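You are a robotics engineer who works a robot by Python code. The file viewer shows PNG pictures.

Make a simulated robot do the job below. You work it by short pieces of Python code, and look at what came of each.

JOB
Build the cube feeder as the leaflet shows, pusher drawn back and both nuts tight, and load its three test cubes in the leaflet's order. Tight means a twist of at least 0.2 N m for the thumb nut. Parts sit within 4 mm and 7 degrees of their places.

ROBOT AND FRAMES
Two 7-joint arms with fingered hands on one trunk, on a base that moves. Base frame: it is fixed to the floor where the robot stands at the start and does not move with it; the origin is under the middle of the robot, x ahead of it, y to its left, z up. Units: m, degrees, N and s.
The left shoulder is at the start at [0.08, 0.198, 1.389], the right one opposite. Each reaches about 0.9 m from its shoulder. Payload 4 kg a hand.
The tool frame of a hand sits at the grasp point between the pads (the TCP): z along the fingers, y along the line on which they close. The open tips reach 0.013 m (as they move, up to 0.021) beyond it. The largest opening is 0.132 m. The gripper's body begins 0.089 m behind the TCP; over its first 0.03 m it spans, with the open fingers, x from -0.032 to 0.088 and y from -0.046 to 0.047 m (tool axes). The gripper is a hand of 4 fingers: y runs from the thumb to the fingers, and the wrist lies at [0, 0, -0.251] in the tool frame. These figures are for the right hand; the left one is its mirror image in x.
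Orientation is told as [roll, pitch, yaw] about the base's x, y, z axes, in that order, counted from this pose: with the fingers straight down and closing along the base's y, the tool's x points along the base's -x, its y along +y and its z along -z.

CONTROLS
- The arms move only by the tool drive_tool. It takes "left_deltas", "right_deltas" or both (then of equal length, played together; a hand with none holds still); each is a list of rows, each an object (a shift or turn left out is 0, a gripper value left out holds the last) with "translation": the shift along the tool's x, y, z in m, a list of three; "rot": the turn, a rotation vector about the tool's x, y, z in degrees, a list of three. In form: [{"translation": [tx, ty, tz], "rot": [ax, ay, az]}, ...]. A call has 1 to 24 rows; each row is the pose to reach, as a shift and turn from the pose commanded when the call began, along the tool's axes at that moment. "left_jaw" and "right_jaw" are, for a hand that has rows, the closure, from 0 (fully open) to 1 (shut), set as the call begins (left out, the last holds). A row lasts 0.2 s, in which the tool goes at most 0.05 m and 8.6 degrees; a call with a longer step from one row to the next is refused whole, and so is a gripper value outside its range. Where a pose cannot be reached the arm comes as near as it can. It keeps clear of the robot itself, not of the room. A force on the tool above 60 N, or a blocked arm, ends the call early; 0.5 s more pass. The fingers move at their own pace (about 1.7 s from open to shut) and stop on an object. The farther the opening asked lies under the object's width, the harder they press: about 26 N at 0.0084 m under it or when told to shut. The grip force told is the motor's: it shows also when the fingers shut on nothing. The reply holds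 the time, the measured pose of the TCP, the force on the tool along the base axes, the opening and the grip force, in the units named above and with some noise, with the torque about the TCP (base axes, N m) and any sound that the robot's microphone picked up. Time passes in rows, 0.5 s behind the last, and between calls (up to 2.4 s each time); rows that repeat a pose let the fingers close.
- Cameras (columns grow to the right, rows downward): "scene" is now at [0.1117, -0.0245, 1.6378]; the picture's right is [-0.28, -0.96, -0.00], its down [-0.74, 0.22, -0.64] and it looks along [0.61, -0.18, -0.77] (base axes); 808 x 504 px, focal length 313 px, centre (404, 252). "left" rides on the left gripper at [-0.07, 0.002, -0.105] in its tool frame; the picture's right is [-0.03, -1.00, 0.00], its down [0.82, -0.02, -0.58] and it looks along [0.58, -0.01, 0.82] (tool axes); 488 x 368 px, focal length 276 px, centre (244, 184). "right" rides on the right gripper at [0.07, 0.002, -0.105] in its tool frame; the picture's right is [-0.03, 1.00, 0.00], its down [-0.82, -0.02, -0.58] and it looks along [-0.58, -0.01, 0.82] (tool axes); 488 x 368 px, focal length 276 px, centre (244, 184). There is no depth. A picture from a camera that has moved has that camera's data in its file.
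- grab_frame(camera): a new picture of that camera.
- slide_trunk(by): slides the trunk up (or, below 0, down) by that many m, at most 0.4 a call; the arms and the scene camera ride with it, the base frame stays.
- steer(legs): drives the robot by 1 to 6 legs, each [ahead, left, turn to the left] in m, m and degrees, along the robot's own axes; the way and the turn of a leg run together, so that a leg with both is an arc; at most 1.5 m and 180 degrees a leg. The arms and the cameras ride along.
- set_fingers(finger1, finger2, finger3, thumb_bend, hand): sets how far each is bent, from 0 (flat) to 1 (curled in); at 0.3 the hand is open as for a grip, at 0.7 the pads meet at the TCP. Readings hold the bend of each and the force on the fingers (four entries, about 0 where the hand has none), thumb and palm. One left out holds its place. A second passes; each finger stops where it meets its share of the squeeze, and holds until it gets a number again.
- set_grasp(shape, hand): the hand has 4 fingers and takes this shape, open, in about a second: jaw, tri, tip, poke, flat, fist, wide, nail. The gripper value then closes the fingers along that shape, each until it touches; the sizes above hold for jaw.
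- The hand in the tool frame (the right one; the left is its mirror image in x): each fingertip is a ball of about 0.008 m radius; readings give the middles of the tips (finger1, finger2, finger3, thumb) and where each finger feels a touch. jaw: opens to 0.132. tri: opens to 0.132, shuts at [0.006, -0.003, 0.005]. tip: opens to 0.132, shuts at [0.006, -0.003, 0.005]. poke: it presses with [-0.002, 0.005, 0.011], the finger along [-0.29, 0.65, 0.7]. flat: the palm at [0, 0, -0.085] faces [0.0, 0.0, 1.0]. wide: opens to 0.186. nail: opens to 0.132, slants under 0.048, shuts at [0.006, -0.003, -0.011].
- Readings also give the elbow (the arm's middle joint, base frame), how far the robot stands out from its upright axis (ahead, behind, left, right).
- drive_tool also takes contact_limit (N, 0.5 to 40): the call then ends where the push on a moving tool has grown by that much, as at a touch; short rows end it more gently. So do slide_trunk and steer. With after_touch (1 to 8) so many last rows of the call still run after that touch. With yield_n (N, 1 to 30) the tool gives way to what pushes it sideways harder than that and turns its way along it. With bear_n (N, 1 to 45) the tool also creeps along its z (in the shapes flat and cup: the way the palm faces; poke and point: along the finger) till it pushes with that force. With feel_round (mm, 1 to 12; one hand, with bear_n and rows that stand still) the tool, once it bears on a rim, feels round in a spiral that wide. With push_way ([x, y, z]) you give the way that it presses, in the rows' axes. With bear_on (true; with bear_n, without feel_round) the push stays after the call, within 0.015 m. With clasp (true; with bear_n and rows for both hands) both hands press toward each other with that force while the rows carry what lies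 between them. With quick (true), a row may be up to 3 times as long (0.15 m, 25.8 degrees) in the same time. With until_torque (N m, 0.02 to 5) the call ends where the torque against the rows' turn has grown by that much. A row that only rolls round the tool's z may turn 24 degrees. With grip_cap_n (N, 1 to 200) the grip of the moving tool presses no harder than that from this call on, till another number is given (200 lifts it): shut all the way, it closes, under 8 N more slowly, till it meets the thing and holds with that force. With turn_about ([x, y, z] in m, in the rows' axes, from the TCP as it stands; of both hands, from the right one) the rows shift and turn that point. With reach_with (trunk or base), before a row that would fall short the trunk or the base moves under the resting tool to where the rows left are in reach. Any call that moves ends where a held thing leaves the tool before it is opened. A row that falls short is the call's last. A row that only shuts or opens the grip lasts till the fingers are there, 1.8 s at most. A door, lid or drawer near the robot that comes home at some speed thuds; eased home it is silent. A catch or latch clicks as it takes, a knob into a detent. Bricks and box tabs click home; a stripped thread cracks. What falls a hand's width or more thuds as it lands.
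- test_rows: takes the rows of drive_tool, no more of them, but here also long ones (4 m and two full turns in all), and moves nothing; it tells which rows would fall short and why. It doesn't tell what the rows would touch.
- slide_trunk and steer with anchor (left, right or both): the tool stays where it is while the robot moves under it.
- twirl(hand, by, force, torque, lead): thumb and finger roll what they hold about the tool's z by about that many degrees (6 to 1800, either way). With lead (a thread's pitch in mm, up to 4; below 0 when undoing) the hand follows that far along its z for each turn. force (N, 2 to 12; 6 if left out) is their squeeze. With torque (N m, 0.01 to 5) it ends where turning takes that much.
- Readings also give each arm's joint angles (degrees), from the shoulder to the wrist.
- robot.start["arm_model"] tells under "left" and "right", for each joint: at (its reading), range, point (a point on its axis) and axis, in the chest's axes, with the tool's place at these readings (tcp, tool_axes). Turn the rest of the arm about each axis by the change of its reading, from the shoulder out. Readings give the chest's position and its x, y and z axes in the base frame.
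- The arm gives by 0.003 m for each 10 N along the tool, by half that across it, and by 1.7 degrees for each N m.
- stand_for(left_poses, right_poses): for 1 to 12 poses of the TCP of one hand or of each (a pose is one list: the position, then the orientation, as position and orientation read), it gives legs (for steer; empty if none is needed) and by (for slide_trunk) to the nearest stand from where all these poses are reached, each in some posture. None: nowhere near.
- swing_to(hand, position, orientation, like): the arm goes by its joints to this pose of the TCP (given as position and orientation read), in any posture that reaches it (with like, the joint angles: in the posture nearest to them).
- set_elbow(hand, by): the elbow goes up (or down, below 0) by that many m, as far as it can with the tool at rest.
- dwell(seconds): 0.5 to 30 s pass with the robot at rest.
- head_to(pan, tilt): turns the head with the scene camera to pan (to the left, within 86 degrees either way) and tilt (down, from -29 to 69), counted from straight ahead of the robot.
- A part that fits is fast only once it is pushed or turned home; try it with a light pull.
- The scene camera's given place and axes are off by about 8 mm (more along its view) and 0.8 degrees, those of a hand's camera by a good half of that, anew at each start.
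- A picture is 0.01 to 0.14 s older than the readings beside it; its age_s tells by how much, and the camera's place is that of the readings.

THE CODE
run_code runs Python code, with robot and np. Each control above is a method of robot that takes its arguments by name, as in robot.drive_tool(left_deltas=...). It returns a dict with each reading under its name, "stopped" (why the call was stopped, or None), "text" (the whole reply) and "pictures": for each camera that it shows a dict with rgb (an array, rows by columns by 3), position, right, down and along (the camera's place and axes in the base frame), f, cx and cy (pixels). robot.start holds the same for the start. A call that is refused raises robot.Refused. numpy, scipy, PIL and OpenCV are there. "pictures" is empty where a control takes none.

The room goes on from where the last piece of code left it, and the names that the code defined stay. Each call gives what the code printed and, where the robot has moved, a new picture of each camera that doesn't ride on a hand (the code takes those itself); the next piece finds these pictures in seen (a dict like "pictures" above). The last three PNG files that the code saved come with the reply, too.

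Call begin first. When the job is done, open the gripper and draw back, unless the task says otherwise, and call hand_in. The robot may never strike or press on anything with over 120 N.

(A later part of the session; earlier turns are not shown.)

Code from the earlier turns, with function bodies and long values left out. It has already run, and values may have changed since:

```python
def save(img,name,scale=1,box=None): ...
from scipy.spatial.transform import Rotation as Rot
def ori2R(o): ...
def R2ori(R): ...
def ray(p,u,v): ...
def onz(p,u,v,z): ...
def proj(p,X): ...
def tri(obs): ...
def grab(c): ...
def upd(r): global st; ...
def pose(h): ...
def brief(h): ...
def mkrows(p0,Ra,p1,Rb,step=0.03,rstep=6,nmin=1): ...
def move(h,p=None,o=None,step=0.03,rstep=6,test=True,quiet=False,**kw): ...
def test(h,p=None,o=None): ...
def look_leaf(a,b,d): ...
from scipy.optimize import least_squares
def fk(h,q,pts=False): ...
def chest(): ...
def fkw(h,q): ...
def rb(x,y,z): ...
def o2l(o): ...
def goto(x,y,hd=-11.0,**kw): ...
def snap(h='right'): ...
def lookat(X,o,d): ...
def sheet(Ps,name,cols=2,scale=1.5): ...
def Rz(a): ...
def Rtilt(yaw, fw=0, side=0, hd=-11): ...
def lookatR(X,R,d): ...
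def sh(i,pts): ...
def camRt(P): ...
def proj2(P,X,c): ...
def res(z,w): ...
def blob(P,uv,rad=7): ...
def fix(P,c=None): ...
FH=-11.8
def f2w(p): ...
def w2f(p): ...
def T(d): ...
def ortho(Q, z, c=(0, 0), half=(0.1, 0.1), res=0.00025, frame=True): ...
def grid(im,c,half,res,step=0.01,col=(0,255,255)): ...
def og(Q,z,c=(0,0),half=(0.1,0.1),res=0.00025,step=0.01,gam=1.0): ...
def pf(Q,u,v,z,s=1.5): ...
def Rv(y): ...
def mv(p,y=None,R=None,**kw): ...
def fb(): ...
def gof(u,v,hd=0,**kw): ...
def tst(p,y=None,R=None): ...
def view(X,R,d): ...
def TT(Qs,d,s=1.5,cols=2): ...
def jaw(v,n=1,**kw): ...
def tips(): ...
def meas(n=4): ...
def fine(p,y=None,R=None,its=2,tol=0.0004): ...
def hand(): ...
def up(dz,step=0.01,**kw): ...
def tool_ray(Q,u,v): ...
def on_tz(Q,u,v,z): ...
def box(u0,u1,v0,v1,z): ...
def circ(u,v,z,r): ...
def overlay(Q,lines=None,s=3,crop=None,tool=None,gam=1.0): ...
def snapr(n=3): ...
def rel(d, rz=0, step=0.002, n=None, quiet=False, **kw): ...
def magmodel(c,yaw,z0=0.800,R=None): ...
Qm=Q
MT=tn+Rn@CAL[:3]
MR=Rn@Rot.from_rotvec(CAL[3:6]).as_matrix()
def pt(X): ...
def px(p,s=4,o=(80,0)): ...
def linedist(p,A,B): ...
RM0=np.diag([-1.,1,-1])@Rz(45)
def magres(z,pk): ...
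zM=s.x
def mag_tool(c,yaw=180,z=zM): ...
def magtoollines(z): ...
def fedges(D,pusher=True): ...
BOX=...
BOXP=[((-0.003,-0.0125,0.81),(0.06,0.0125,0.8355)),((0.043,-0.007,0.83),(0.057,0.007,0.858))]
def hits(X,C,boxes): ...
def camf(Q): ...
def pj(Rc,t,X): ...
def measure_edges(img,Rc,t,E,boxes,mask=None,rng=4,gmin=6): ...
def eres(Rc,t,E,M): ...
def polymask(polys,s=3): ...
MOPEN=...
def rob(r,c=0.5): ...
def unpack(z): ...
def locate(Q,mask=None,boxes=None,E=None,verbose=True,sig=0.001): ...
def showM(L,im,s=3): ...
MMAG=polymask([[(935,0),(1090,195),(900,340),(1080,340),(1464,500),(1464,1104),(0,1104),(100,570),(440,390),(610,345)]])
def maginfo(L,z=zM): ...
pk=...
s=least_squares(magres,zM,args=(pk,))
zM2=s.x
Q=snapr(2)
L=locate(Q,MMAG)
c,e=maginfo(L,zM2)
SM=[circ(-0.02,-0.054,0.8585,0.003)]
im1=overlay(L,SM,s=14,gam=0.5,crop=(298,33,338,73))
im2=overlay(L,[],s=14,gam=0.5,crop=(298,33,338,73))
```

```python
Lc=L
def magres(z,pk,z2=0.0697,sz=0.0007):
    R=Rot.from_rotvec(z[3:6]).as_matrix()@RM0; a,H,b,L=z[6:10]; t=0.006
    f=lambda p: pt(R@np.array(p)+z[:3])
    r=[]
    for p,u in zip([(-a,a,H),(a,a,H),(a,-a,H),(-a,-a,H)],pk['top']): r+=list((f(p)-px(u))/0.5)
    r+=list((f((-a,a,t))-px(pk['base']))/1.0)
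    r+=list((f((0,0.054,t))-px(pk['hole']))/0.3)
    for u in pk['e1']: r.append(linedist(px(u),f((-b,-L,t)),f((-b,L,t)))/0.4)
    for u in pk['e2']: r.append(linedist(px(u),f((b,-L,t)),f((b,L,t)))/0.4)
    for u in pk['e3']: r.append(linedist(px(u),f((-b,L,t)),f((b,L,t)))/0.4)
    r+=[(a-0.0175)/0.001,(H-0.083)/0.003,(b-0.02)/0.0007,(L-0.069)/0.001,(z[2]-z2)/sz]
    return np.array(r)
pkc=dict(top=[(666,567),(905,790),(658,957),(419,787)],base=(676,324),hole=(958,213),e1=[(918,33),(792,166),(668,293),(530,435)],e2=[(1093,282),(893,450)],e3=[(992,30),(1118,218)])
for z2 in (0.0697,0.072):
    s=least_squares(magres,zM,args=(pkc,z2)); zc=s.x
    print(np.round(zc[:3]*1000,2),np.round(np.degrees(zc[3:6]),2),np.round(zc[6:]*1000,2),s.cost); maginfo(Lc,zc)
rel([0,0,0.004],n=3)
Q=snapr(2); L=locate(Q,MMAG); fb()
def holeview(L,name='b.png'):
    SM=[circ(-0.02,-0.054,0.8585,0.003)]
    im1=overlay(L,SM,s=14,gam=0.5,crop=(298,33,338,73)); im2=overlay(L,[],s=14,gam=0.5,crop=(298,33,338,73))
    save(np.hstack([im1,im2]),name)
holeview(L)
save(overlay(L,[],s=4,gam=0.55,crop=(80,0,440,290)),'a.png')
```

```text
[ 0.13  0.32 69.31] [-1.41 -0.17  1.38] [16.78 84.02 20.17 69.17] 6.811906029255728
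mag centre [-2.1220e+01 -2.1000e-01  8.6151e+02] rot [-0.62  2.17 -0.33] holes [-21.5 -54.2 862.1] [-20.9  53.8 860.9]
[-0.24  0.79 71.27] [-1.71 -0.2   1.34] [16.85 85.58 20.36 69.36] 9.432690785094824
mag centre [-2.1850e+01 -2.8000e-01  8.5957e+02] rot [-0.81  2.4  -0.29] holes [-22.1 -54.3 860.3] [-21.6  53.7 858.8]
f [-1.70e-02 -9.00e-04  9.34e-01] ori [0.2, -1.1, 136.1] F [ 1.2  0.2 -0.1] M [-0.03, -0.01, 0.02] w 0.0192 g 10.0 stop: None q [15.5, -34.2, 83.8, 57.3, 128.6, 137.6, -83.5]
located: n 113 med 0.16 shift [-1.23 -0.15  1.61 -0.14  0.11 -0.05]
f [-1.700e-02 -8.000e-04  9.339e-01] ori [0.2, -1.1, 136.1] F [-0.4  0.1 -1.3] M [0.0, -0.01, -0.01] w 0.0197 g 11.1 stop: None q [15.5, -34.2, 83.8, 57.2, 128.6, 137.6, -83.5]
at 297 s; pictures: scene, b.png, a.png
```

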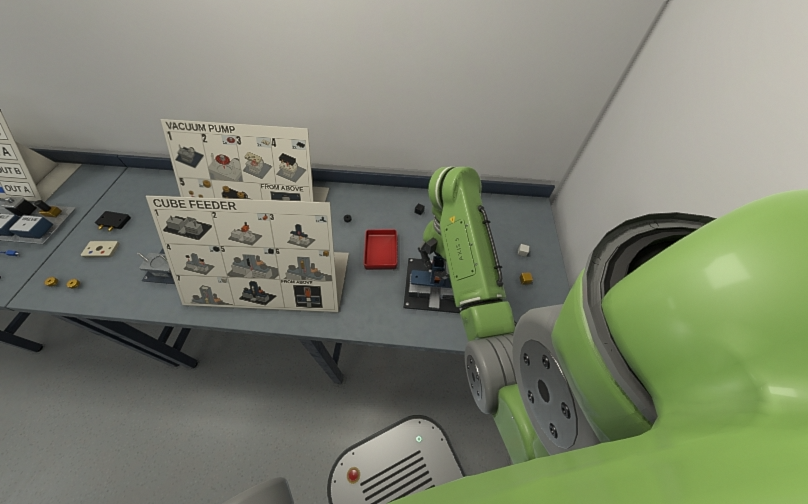

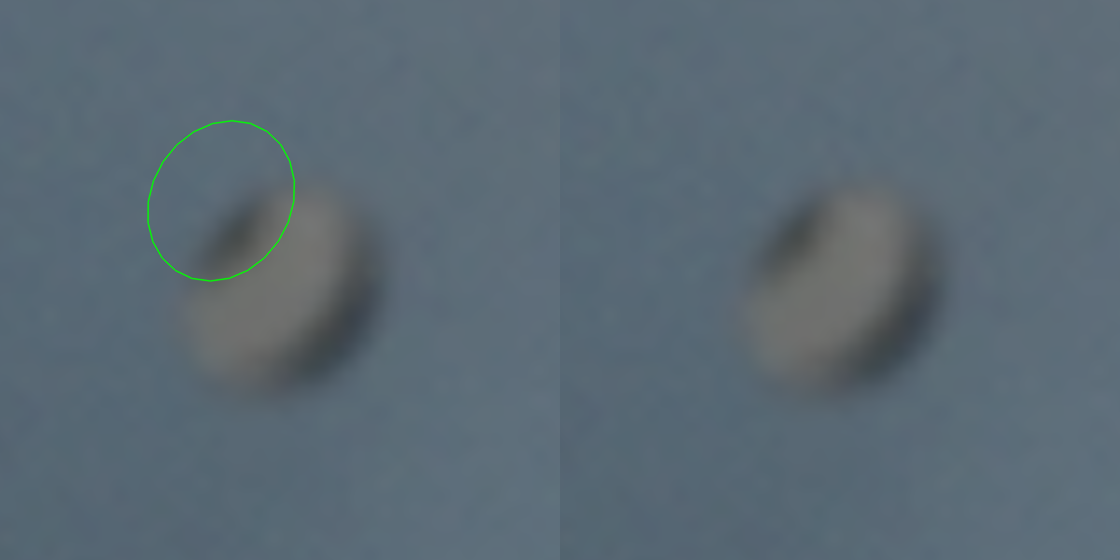

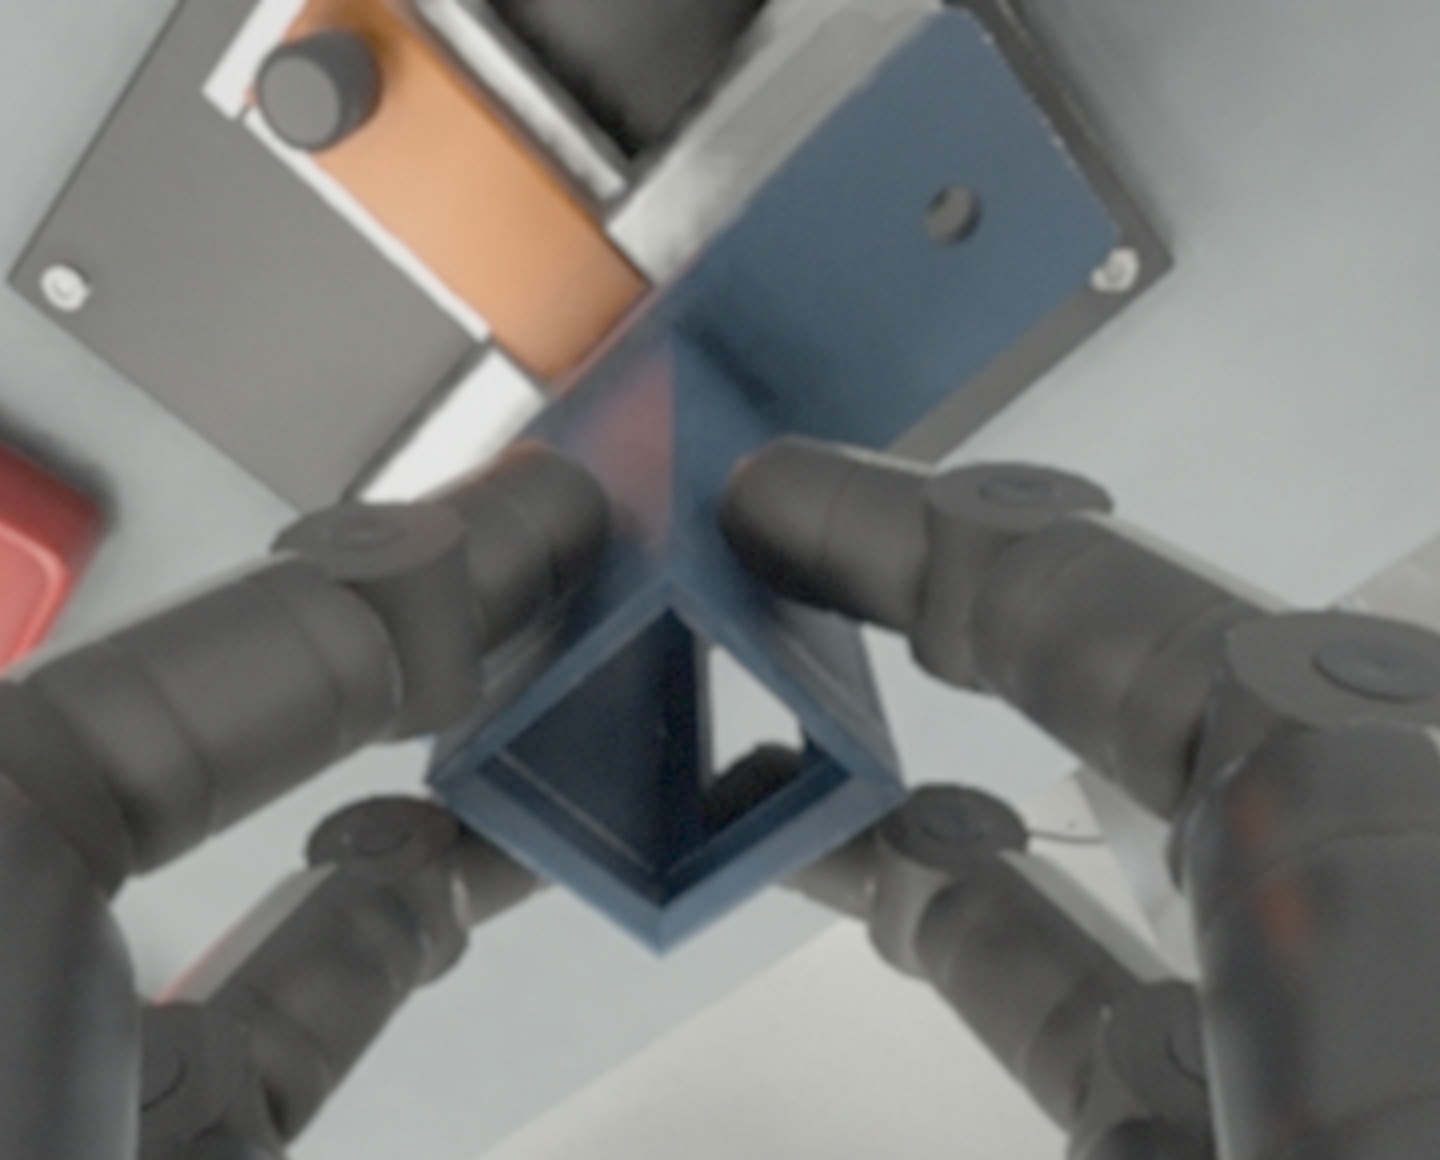

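```python
pk=dict(top=[(669,567),(908,790),(661,956),(423,787)],base=(672,324),hole=(952,214),e1=[(912,33),(786,166),(661,293),(521,437)],e2=[(1086,282),(886,450)],e3=[(985,30),(1111,218)])
s=least_squares(magres,zM,args=(pk,0.0725,0.0004)); zM3=s.x
print(np.round(zM3[:3]*1000,2),np.round(np.degrees(zM3[3:6]),2),np.round(zM3[6:]*1000,2),s.cost); c,e=maginfo(L,zM3)
print('hole bottom by ray',w2f(onz(L,298+253/14,33+260/14,c[2])))
def relpose(d,e,about,n=2,**kw):
    # shift the tool-frame point `about` by d (fixture axes) and turn by euler e (deg, fixture axes)
    _,R=pose('right'); Rf=Rz(FH).T@R; dt=Rf.T@np.array(d,float); rv=Rf.T@np.array(e,float)
    r=upd(robot.drive_tool(right_deltas=[{'translation':(dt*(i+1)/n).tolist(),'rot':(rv*(i+1)/n).tolist()} for i in range(n)],turn_about=[float(x) for x in about],**kw)); fb(); return r
relpose([-0.020-c[0],-c[1],-0.001],[-0.5*e[0],-0.7*e[1],-e[2]],zM3[:3])
Q=snapr(2); L=locate(Q,MMAG); c,e=maginfo(L,zM3); holeview(L)
```

```text
[-3.800e-01  6.000e-02  7.229e+01] [-1.   -0.01  1.52] [16.94 85.99 20.55 69.49] 6.37749292032696
mag centre [-2.0900e+01  6.2000e-01  8.6193e+02] rot [-0.43  1.81 -0.47] holes [-21.3 -53.4 862.3] [-20.5  54.6 861.5]
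hole bottom by ray [-0.02165882 -0.05346061  0.86192642]
f [-0.0198 -0.001   0.9332] ori [-0.5, -0.1, 136.7] F [ 0.4  0.6 -1.1] M [0.01, 0.0, 0.03] w 0.0197 g 10.3 stop: None q [15.3, -35.5, 83.3, 59.4, 129.3, 136.0, -82.9]
located: n 113 med 0.18 shift [-0.11  0.09  1.08 -0.01  0.02 -0.08]
mag centre [-2.0230e+01 -5.6000e-01  8.6154e+02] rot [-0.25  0.45  0.07] holes [-20.2 -54.6 861.8] [-20.3  53.4 861.3]
at 299 s; pictures: scene, b.png
```

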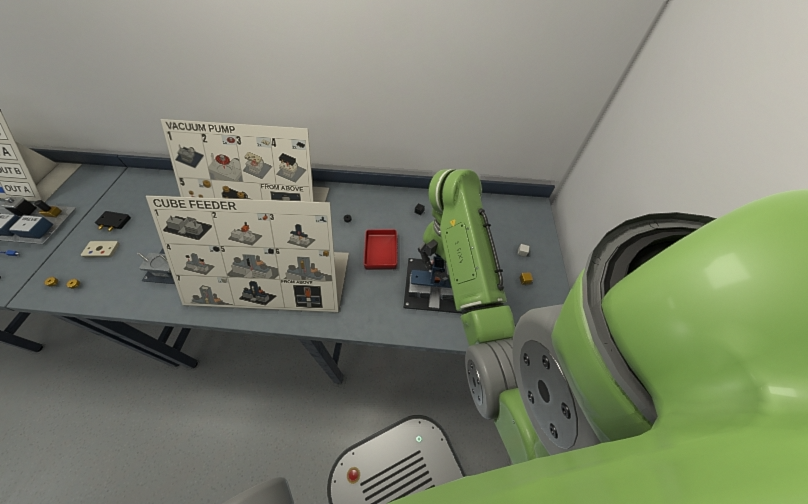

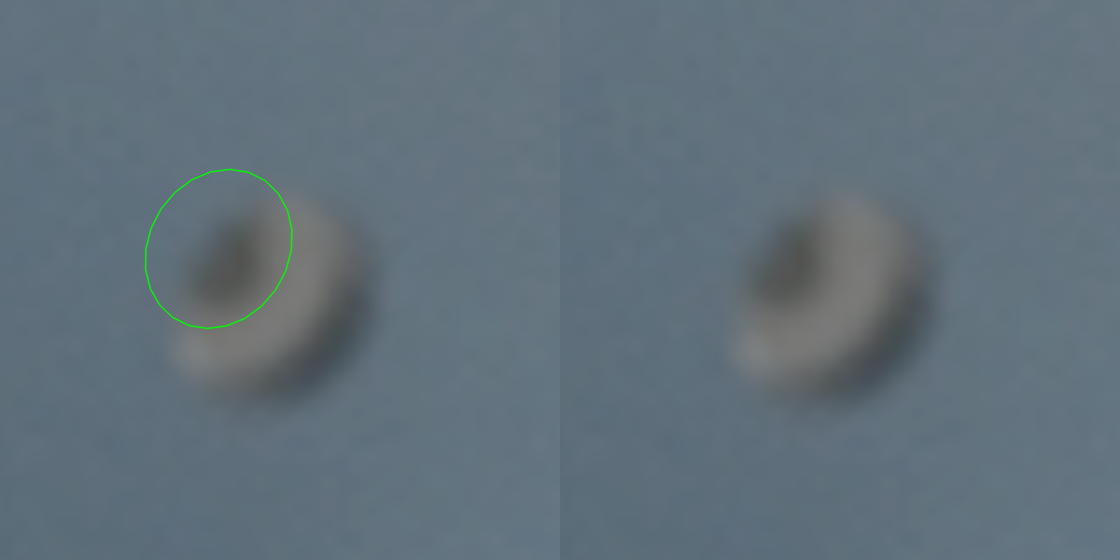

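```python
rel([0.0005,0.0003,-0.0012],n=2)
Q=snapr(1); L=locate(Q,MMAG); c,e=maginfo(L,zM3); holeview(L,'a.png')
r=rel([0,0,-0.008],step=0.0007,contact_limit=2.5); hand()
Q=snapr(2); L=locate(Q,MMAG); c,e=maginfo(L,zM3); holeview(L); fb()
```

```text
f [-1.880e-02 -4.000e-04  9.321e-01] ori [-0.5, -0.2, 136.7] F [-0.4 -0.4 -0.6] M [0.02, 0.0, -0.04] w 0.02 g 9.5 stop: None q [15.5, -35.2, 83.0, 59.3, 129.5, 135.8, -82.9]
located: n 114 med 0.22 shift [-0.15 -0.69  0.24 -0.21  0.09 -0.11]
mag centre [-1.9320e+01 -8.6000e-01  8.6028e+02] rot [-0.36  0.4   0.05] holes [-19.3 -54.9 860.6] [-19.4  53.1 859.9]
f [-1.710e-02 -9.000e-04  9.296e-01] ori [-0.6, -0.1, 136.6] F [-0.7 -0.6  0.1] M [0.06, 0.0, 0.0] w 0.0195 g 10.0 stop: stopped in row 7 (right hand): the force on the tool changed by as much as was asked; the commanded pose now lies on the row's line, as far along as the tool got q [15.5, -35.0, 82.6, 59.4, 129.8, 135.5, -82.6]
w 0.0195 g 10.0 ff [6.8, 4.7, 9.7, 0.0, 4.6, 0.0] tips [[18.6, 13.1, 2.9], [-17.3, 11.1, 2.1], [-17.6, -13.7, 3.1], [18.5, -12.8, 2.2]] touch [[0.0145, 0.0074, 0.003], [-0.0183, 0.0065, 0.0023], [-0.0149, -0.0093, 0.0034], [0.0137, -0.0097, 0.0031]]
located: n 113 med 0.23 shift [-0.55 -0.18  0.72 -0.09  0.02 -0.12]
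mag centre [-1.9530e+01 -2.9000e-01  8.5838e+02] rot [-0.23  0.41 -0.03] holes [-19.6 -54.3 858.6] [-19.5  53.7 858.2]
f [-1.710e-02 -9.000e-04  9.296e-01] ori [-0.6, -0.1, 136.6] F [-0.2  0.  -0.6] M [0.03, -0.015, 0.01] w 0.0195 g 9.9 stop: None q [15.5, -35.0, 82.6, 59.4, 129.8, 135.5, -82.6]
at 303 s; pictures: scene, a.png, b.png
```

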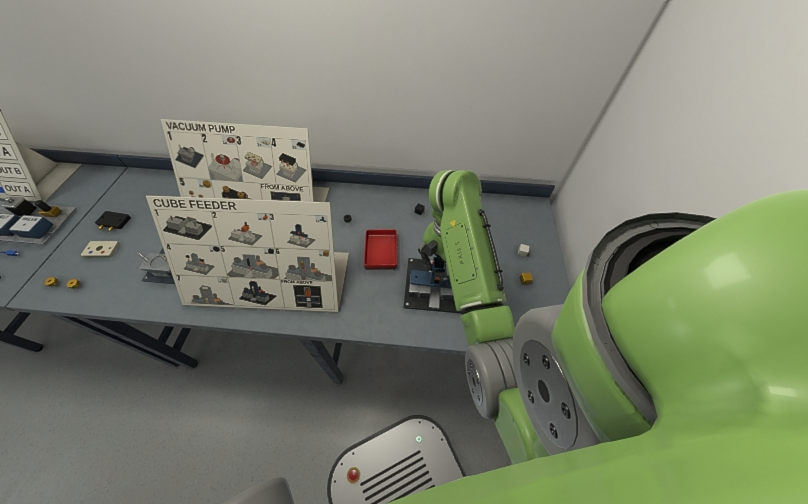

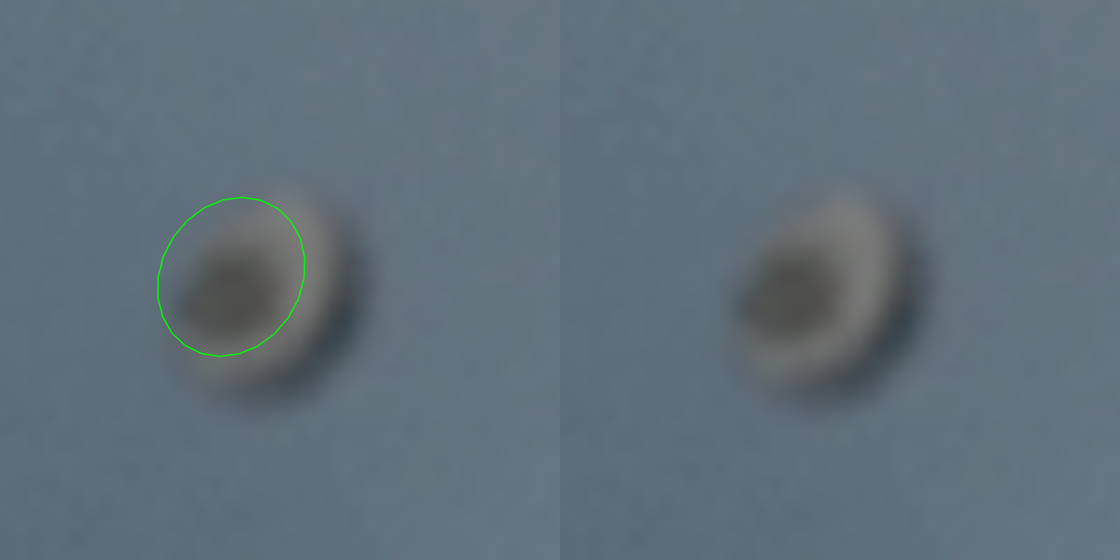

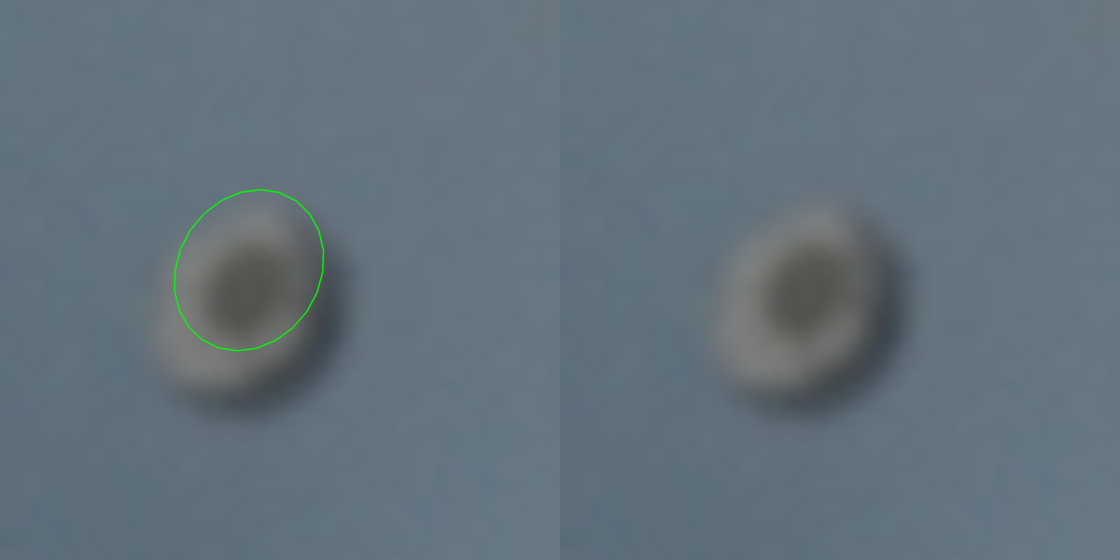

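```python
def magedges(dm):
    a,H,b,Lh=dm; t=0.006
    return [((-b,-0.03,0),(-b,Lh-0.004,0),(-1,0,0)),((b,0.015,t),(b,Lh-0.004,t),(1,0,0)),((-b+0.004,Lh,t),(b-0.004,Lh,t),(0,1,0)),
            ((a,-a,H),(a,a,H),(1,0,0)),((-a,-a,H),(a,-a,H),(0,-1,0)),((a,a,0.05),(a,a,H),(1,0,0))]+\
           [((0.004*np.cos(p),0.054+0.004*np.sin(p),t),(0.004*np.cos(p+0.3),0.054+0.004*np.sin(p+0.3),t),(np.cos(p),np.sin(p),0)) for p in []]
def magcam(z):  # camera pose in the magazine frame
    R=Rot.from_rotvec(z[3:6]).as_matrix()@RM0
    return R.T@MR,R.T@(MT-z[:3])
MF=polymask([[(0,1104),(0,560),(440,380),(620,330),(700,380),(690,450),(560,560),(660,700),(500,1104)],[(1464,1104),(1464,480),(1070,340),(830,320),(770,370),(850,460),(930,480),(930,600),(820,670),(960,1104)]])
def bluemap(img):
    f=img.astype(float); return np.clip(128+600*(f[...,2]-f[...,0])/(f.sum(2)+30),0,255)
save(np.hstack([bluemap(q['rgb'])[:260,120:380] for q in (Qm,Q)]),'a.png',2.8)
Qc=Q
rel([0,0,0.003],n=3)
Q=snapr(2); L=locate(Q,MMAG); c,e=maginfo(L,zM3); holeview(L); fb()
save(np.hstack([og(L,c[2]+0.003,(-0.02,-0.02),(0.04,0.06),0.0001,0.005,gam=0.6)]),'c.png')
```

```text
f [-0.0195 -0.001   0.9326] ori [-0.5, -0.2, 136.7] F [-0.2  0.5 -0.4] M [0.02, -0.02, 0.0] w 0.0194 g 9.5 stop: None q [15.5, -35.4, 83.1, 59.5, 129.4, 135.9, -83.0]
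located: n 121 med 0.24 shift [-1.24 -0.56  0.51 -0.06  0.05 -0.06]
mag centre [-20.12  -1.7  861.17] rot [-0.33  0.41  0.14] holes [-20.  -55.7 861.5] [-20.2  52.3 860.9]
f [-1.940e-02 -9.000e-04  9.326e-01] ori [-0.45, -0.2, 136.7] F [ 0.2 -0.2 -0.9] M [-0.01, 0.015, 0.015] w 0.0194 g 9.9 stop: None q [15.5, -35.4, 83.1, 59.5, 129.4, 136.0, -83.0]
at 305 s; pictures: scene, a.png, b.png, c.png
```

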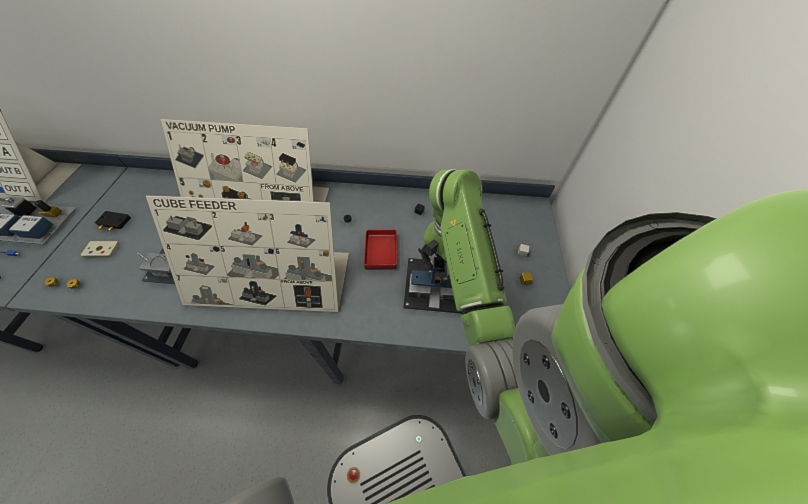

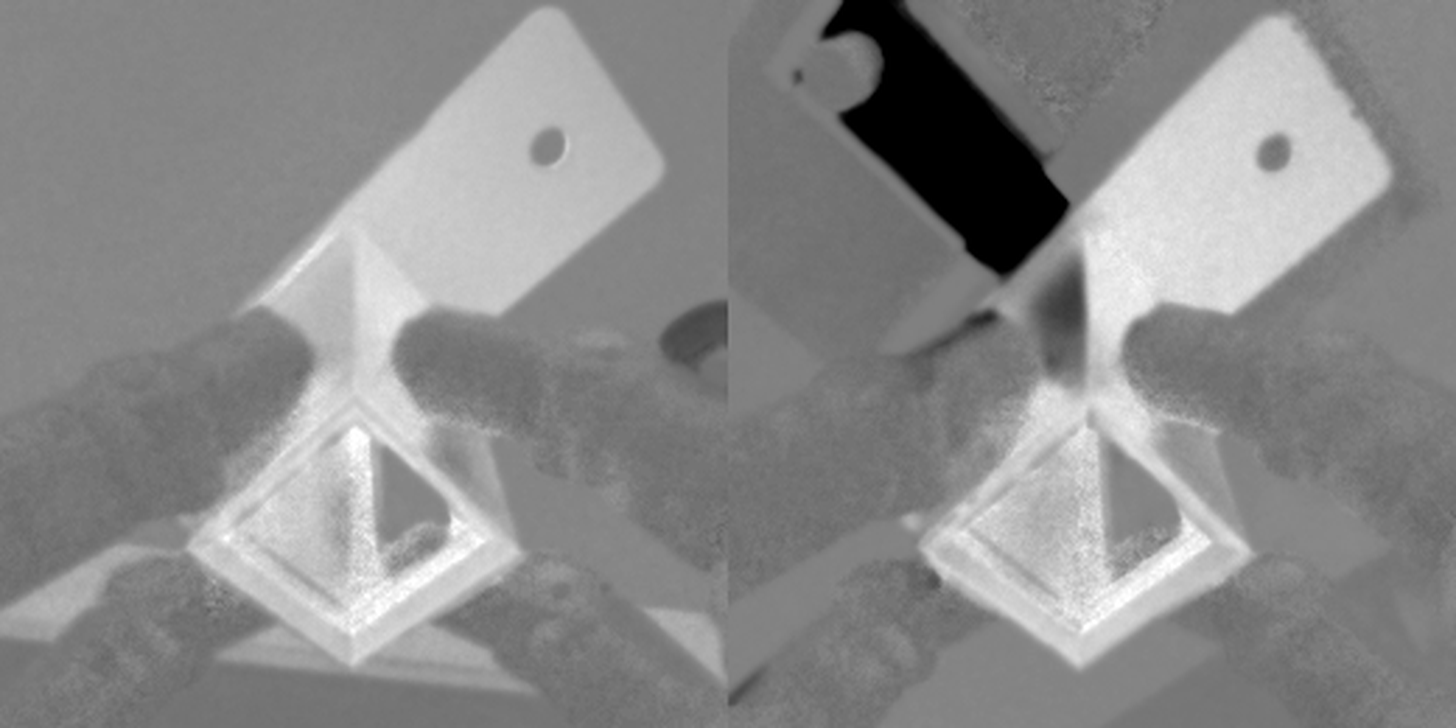

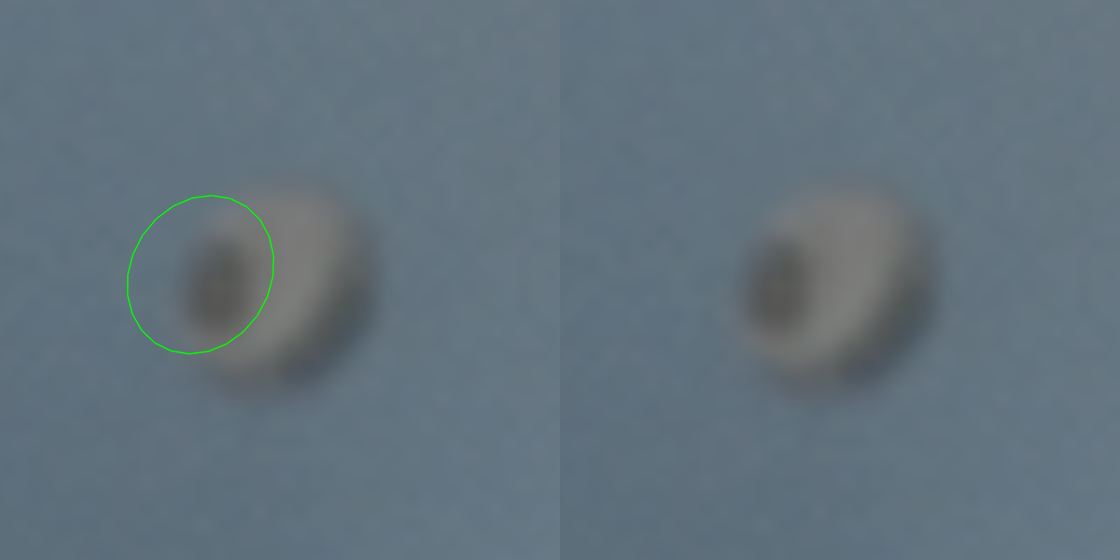

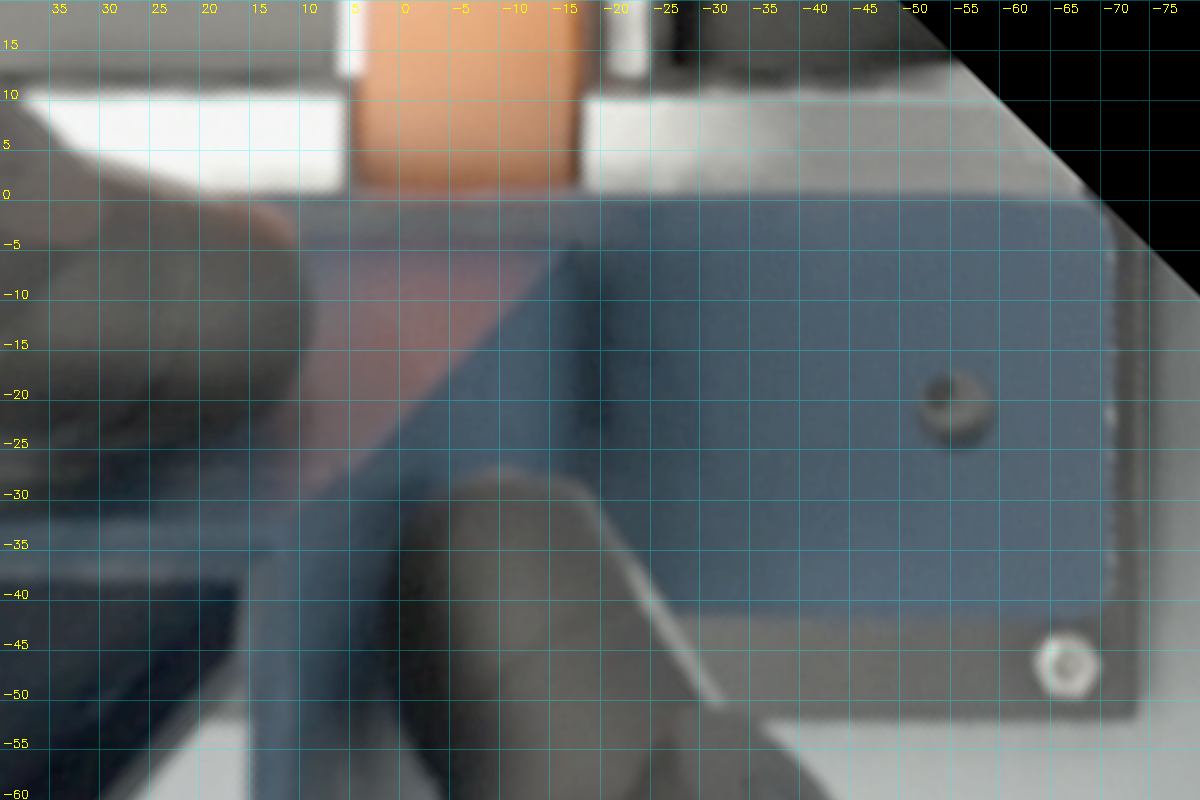

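```python
rel([-0.0005,0.0008,-0.0015],n=3)
Q=snapr(1); L=locate(Q,MMAG); c,e=maginfo(L,zM3); holeview(L,'a.png')
r=rel([0,0,-0.007],step=0.0006,contact_limit=5); hand()
Q=snapr(3); L=locate(Q,MMAG); c,e=maginfo(L,zM3); holeview(L); fb()
```

```text
f [-1.84e-02 -5.00e-04  9.30e-01] ori [-0.6, 0.0, 136.6] F [ 0.7 -0.5 -0.6] M [0.05, 0.0, -0.01] w 0.0194 g 10.2 stop: None q [15.3, -35.3, 82.9, 59.6, 129.5, 135.8, -82.6]
located: n 111 med 0.2 shift [ 0.61 -0.32  0.71 -0.15 -0.06 -0.13]
mag centre [-2.0300e+01  2.0000e-02  8.5964e+02] rot [-0.37  0.41  0.06] holes [-20.2 -54.  860. ] [-20.4  54.  859.3]
f [-0.0183 -0.0012  0.9246] ori [-0.6, -0.1, 136.7] F [-0.6 -0.4 -0.8] M [-0.01, -0.01, -0.03] w 0.0194 g 9.7 stop: None q [15.3, -34.9, 81.5, 59.9, 130.4, 134.6, -81.8]
w 0.0194 g 9.7 ff [6.6, 4.6, 9.7, 0.0, 4.7, 0.0] tips [[18.3, 11.6, 3.1], [-18.1, 11.8, 3.0], [-17.6, -13.5, 3.8], [18.5, -12.8, 2.2]] touch [[0.0147, 0.0083, 0.0031], [-0.0176, 0.0066, 0.0028], [-0.0152, -0.0107, 0.0023], [0.0141, -0.0098, 0.0029]]
located: n 117 med 0.21 shift [-0.33 -1.18  0.32 -0.3  -0.04 -0.11]
mag centre [-2.0390e+01  3.3000e-01  8.5294e+02] rot [-0.39  0.4   0.01] holes [-20.4 -53.7 853.3] [-20.4  54.3 852.6]
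f [-0.0183 -0.0012  0.9246] ori [-0.6, -0.1, 136.7] F [ 0.5  0.4 -1.1] M [0.003, 0.017, -0.003] w 0.0194 g 10.3 stop: None q [15.3, -34.9, 81.5, 59.9, 130.4, 134.6, -81.8]
at 311 s; pictures: scene, a.png, b.png
```

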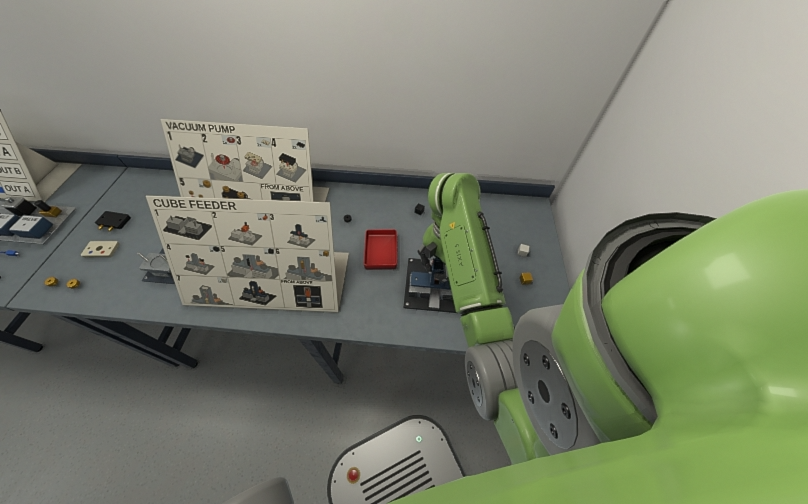

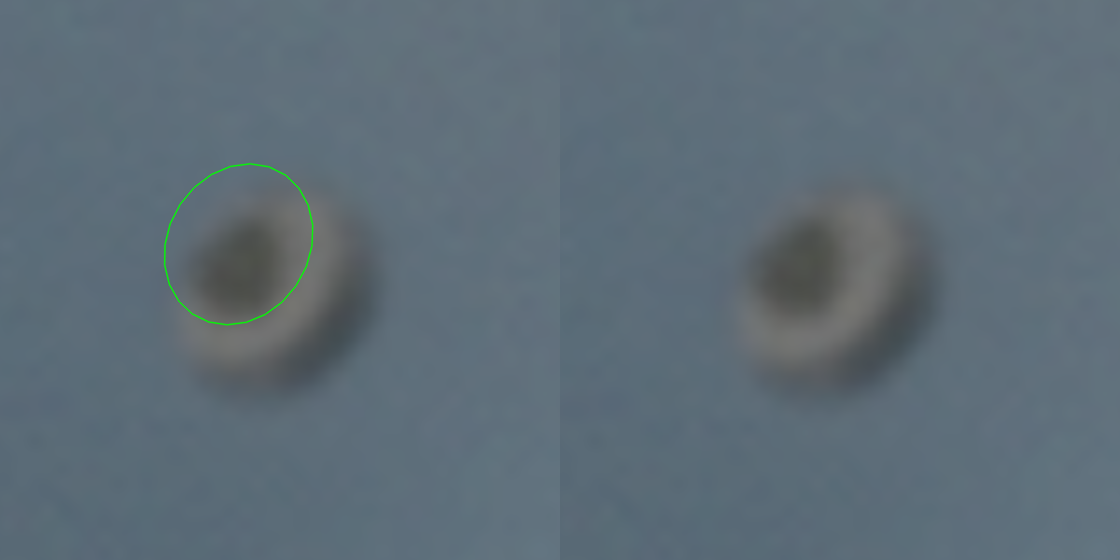

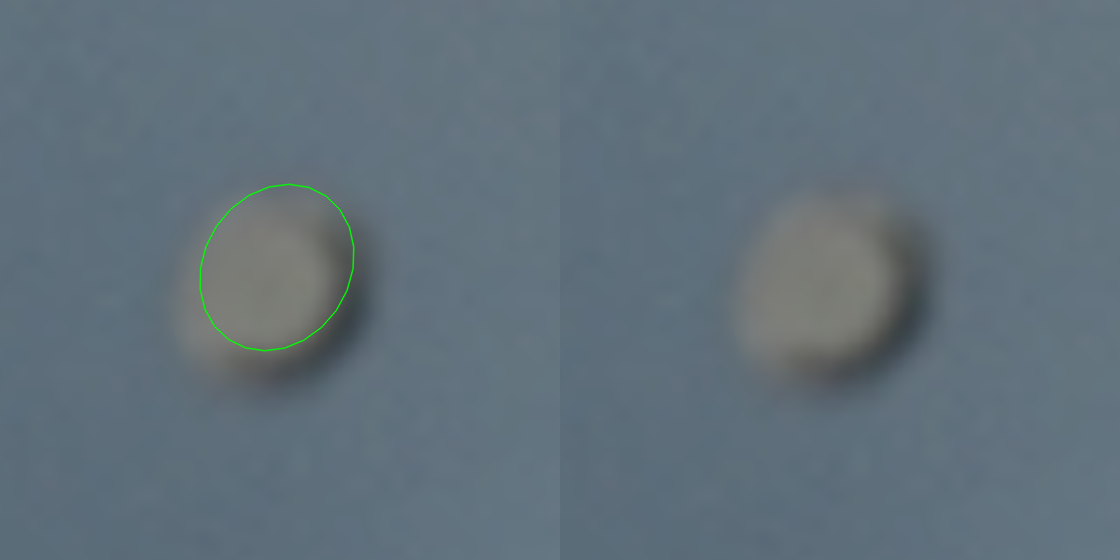

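```python
r=rel([0,0,-0.019],step=0.001,contact_limit=5); hand()
Q=snapr(3); L=locate(Q,MMAG); c,e=maginfo(L,zM3); fb()
save(overlay(L,[],s=3,gam=0.6),'a.png')
```

```text
f [-0.0197 -0.      0.9097] ori [-0.6, -0.1, 136.7] F [0.1 1.3 2. ] M [-0.01, 0.0, -0.01] w 0.0194 g 10.0 stop: stopped in row 18 (right hand): the force on the tool changed by as much as was asked; the commanded pose now lies on the row's line, as far along as the tool got q [15.3, -34.0, 78.5, 60.4, 132.3, 131.9, -79.9]
w 0.0194 g 10.0 ff [6.8, 4.9, 10.3, 0.0, 4.8, 0.0] tips [[18.3, 11.6, 3.1], [-18.1, 11.8, 3.0], [-17.6, -13.5, 3.8], [18.5, -12.8, 2.2]] touch [[0.0154, 0.0082, 0.0029], [-0.0179, 0.0063, 0.0038], [-0.015, -0.0104, 0.0029], [0.0141, -0.0095, 0.0028]]
located: n 137 med 0.23 shift [-1.46  0.1   0.04 -0.18 -0.06 -0.27]
mag centre [-2.0510e+01  8.0000e-01  8.3763e+02] rot [-0.41  0.39 -0.09] holes [-20.6 -53.2 838. ] [-20.4  54.8 837.2]
f [-2.000e-02 -4.000e-04  9.098e-01] ori [-0.6, -0.1, 136.7] F [-0.4  0.4  1.1] M [-0.01, 0.007, -0.003] w 0.0194 g 10.1 stop: None q [15.3, -34.1, 78.5, 60.5, 132.2, 131.9, -80.0]
at 316 s; pictures: scene, a.png
```

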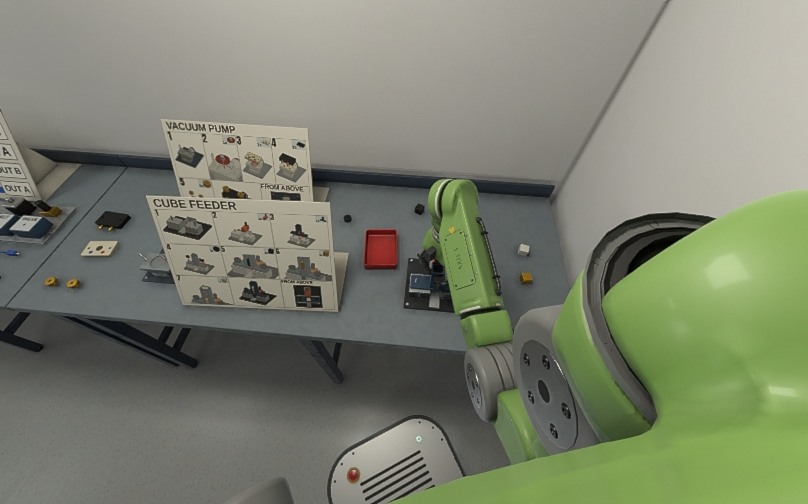

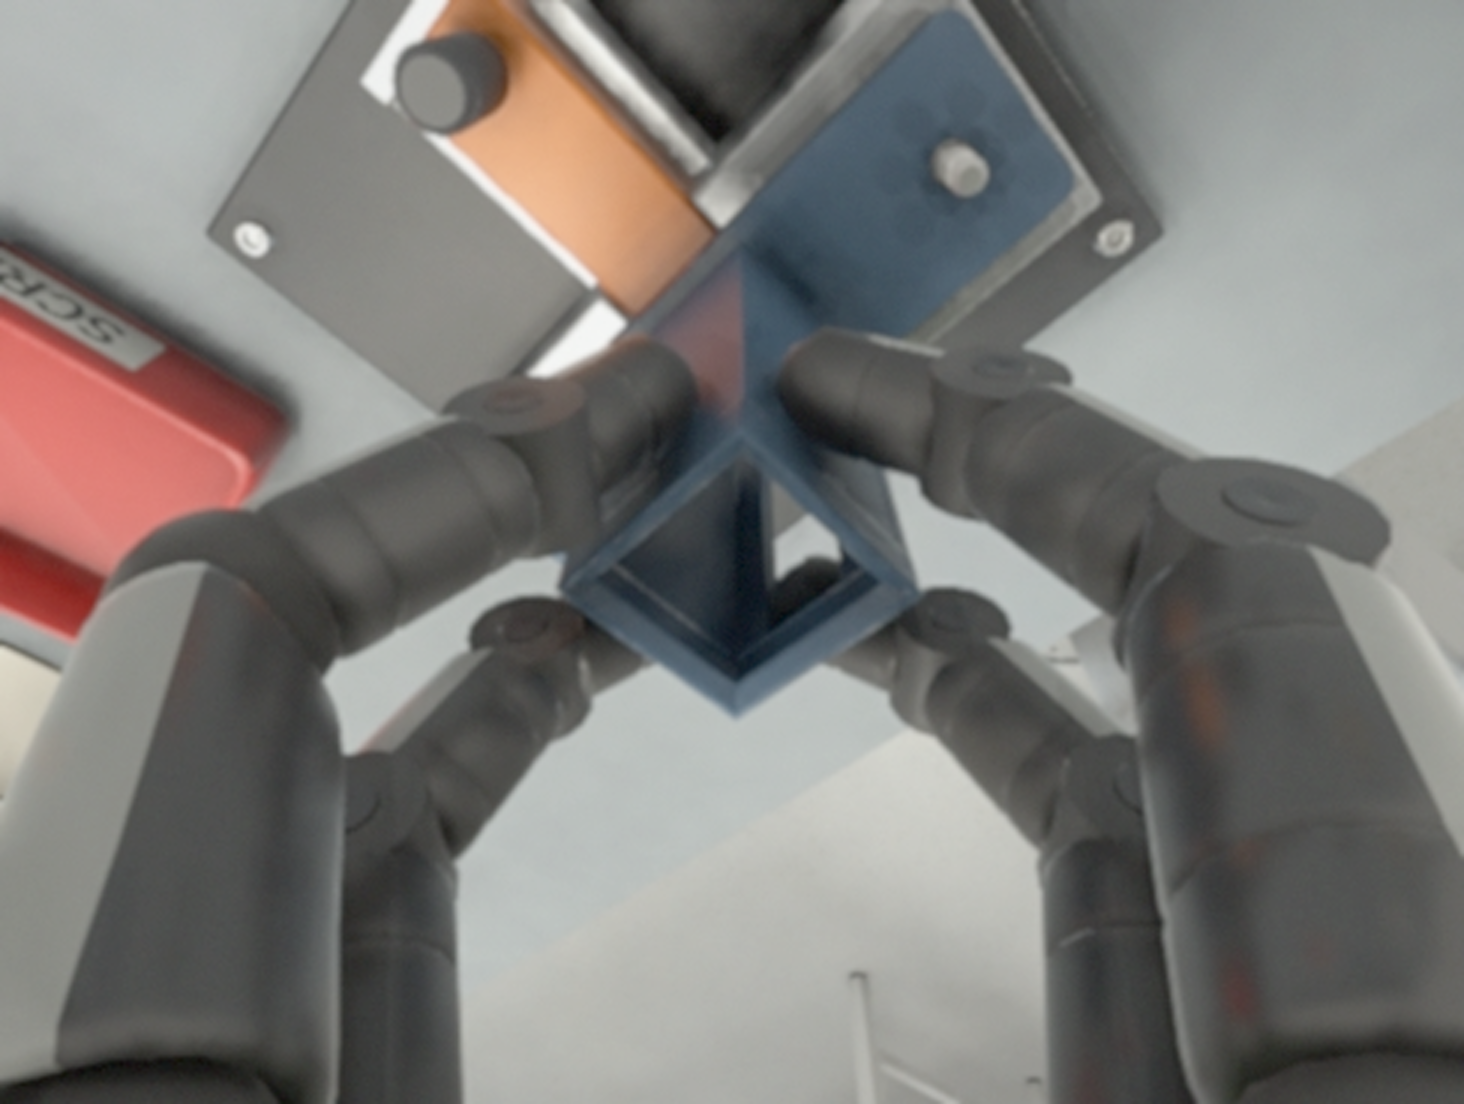

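```python
jaw(0.8,n=2); hand(); jaw(0.55,n=2); hand()
up(0.06,0.012); jaw(0.0)
MAGB=[((-0.04,-0.069,0.83),(0.0,0.069,0.8445)),((-0.037,-0.017,0.84),(-0.003,0.017,0.9225))]
QS=[]
for R,d in [(Rtilt(FH+90,10),0.30),(Rtilt(FH+0,10),0.30),(Rtilt(FH+180,25),0.28)]:
    Q=view([-0.01,0,0.85],R,d)
    if Q: QS.append(locate(Q,MOPEN,BOX+BOXP+MAGB))
sheet(QS,'a.png')
```

```text
w 0.0254 g 0.2 ff [0.0, 0.0, 0.2, 0.1, 0.1, 0.0] tips [[18.2, 16.0, 3.2], [-17.8, 14.0, 3.4], [-17.6, -17.3, 3.9], [18.0, -17.1, 3.0]] touch [[0.0149, 0.0082, 0.0027], [-0.0176, 0.0056, 0.0036], [-0.0146, -0.0089, 0.0028], [0.0148, -0.01, 0.0029]]
w 0.0587 g 0.1 ff [0.1, 0.0, 0.0, 0.0, 0.0, 0.0] tips [[18.1, 36.5, 5.3], [-17.9, 36.5, 4.8], [-18.0, -36.9, 4.7], [17.3, -36.6, 5.1]] touch [[0.0149, 0.0082, 0.0027], [-0.0176, 0.0056, 0.0036], [-0.0146, -0.0089, 0.0028], [0.0148, -0.01, 0.0029]]
f [-1.980e-02  3.000e-04  9.692e-01] ori [-0.6, -0.1, 136.7] F [-0.8  0.2 -1. ] M [-0.01, -0.02, 0.03] w 0.0587 g 0.0 stop: None q [15.3, -36.6, 89.6, 58.6, 123.1, 144.5, -89.0]
view from [-0.035 -0.104  0.988]
f [-0.0254 -0.0502  0.9798] ori [-5.0, 0.5, 114.4] F [-0.7  1.3 -0.1] M [0.0, 0.0, 0.0] w 0.1318 g 0.0 stop: stopped in row 6 (right hand): the arm was blocked (arm near the robot's body); the commanded pose is now the measured one q [23.8, -42.6, 85.9, 73.3, 123.1, 145.4, -75.7]
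located: n 176 med 0.09 shift [-0.86 -0.8   1.42 -0.19  0.11 -0.12]
view from [-0.137  0.001  0.971]
right hand would fall short: row 11, 12, 13, 14, 15 (row 11: the arm would meet the robot's body; short by 0.004 m and 4.0 degrees; another posture of the arm reaches the last pose; with reach_with the robot looks for a place from which the rows are in reach)
view from [ 0.021 -0.002  1.002]
f [-0.0116 -0.0365  0.9859] ori [-6.9, 7.7, 131.7] F [ 0.8 -0.   0. ] M [-0.01, 0.03, 0.0] w 0.1318 g 0.0 stop: stopped in row 5 (right hand): the arm was blocked (arm near the robot's body); the commanded pose is now the measured one q [18.9, -42.4, 84.5, 76.6, 122.9, 139.9, -86.1]
located: n 177 med 0.12 shift [-0.27  0.93  0.73  0.01  0.14  0.01]
at 327 s; pictures: scene, a.png
```

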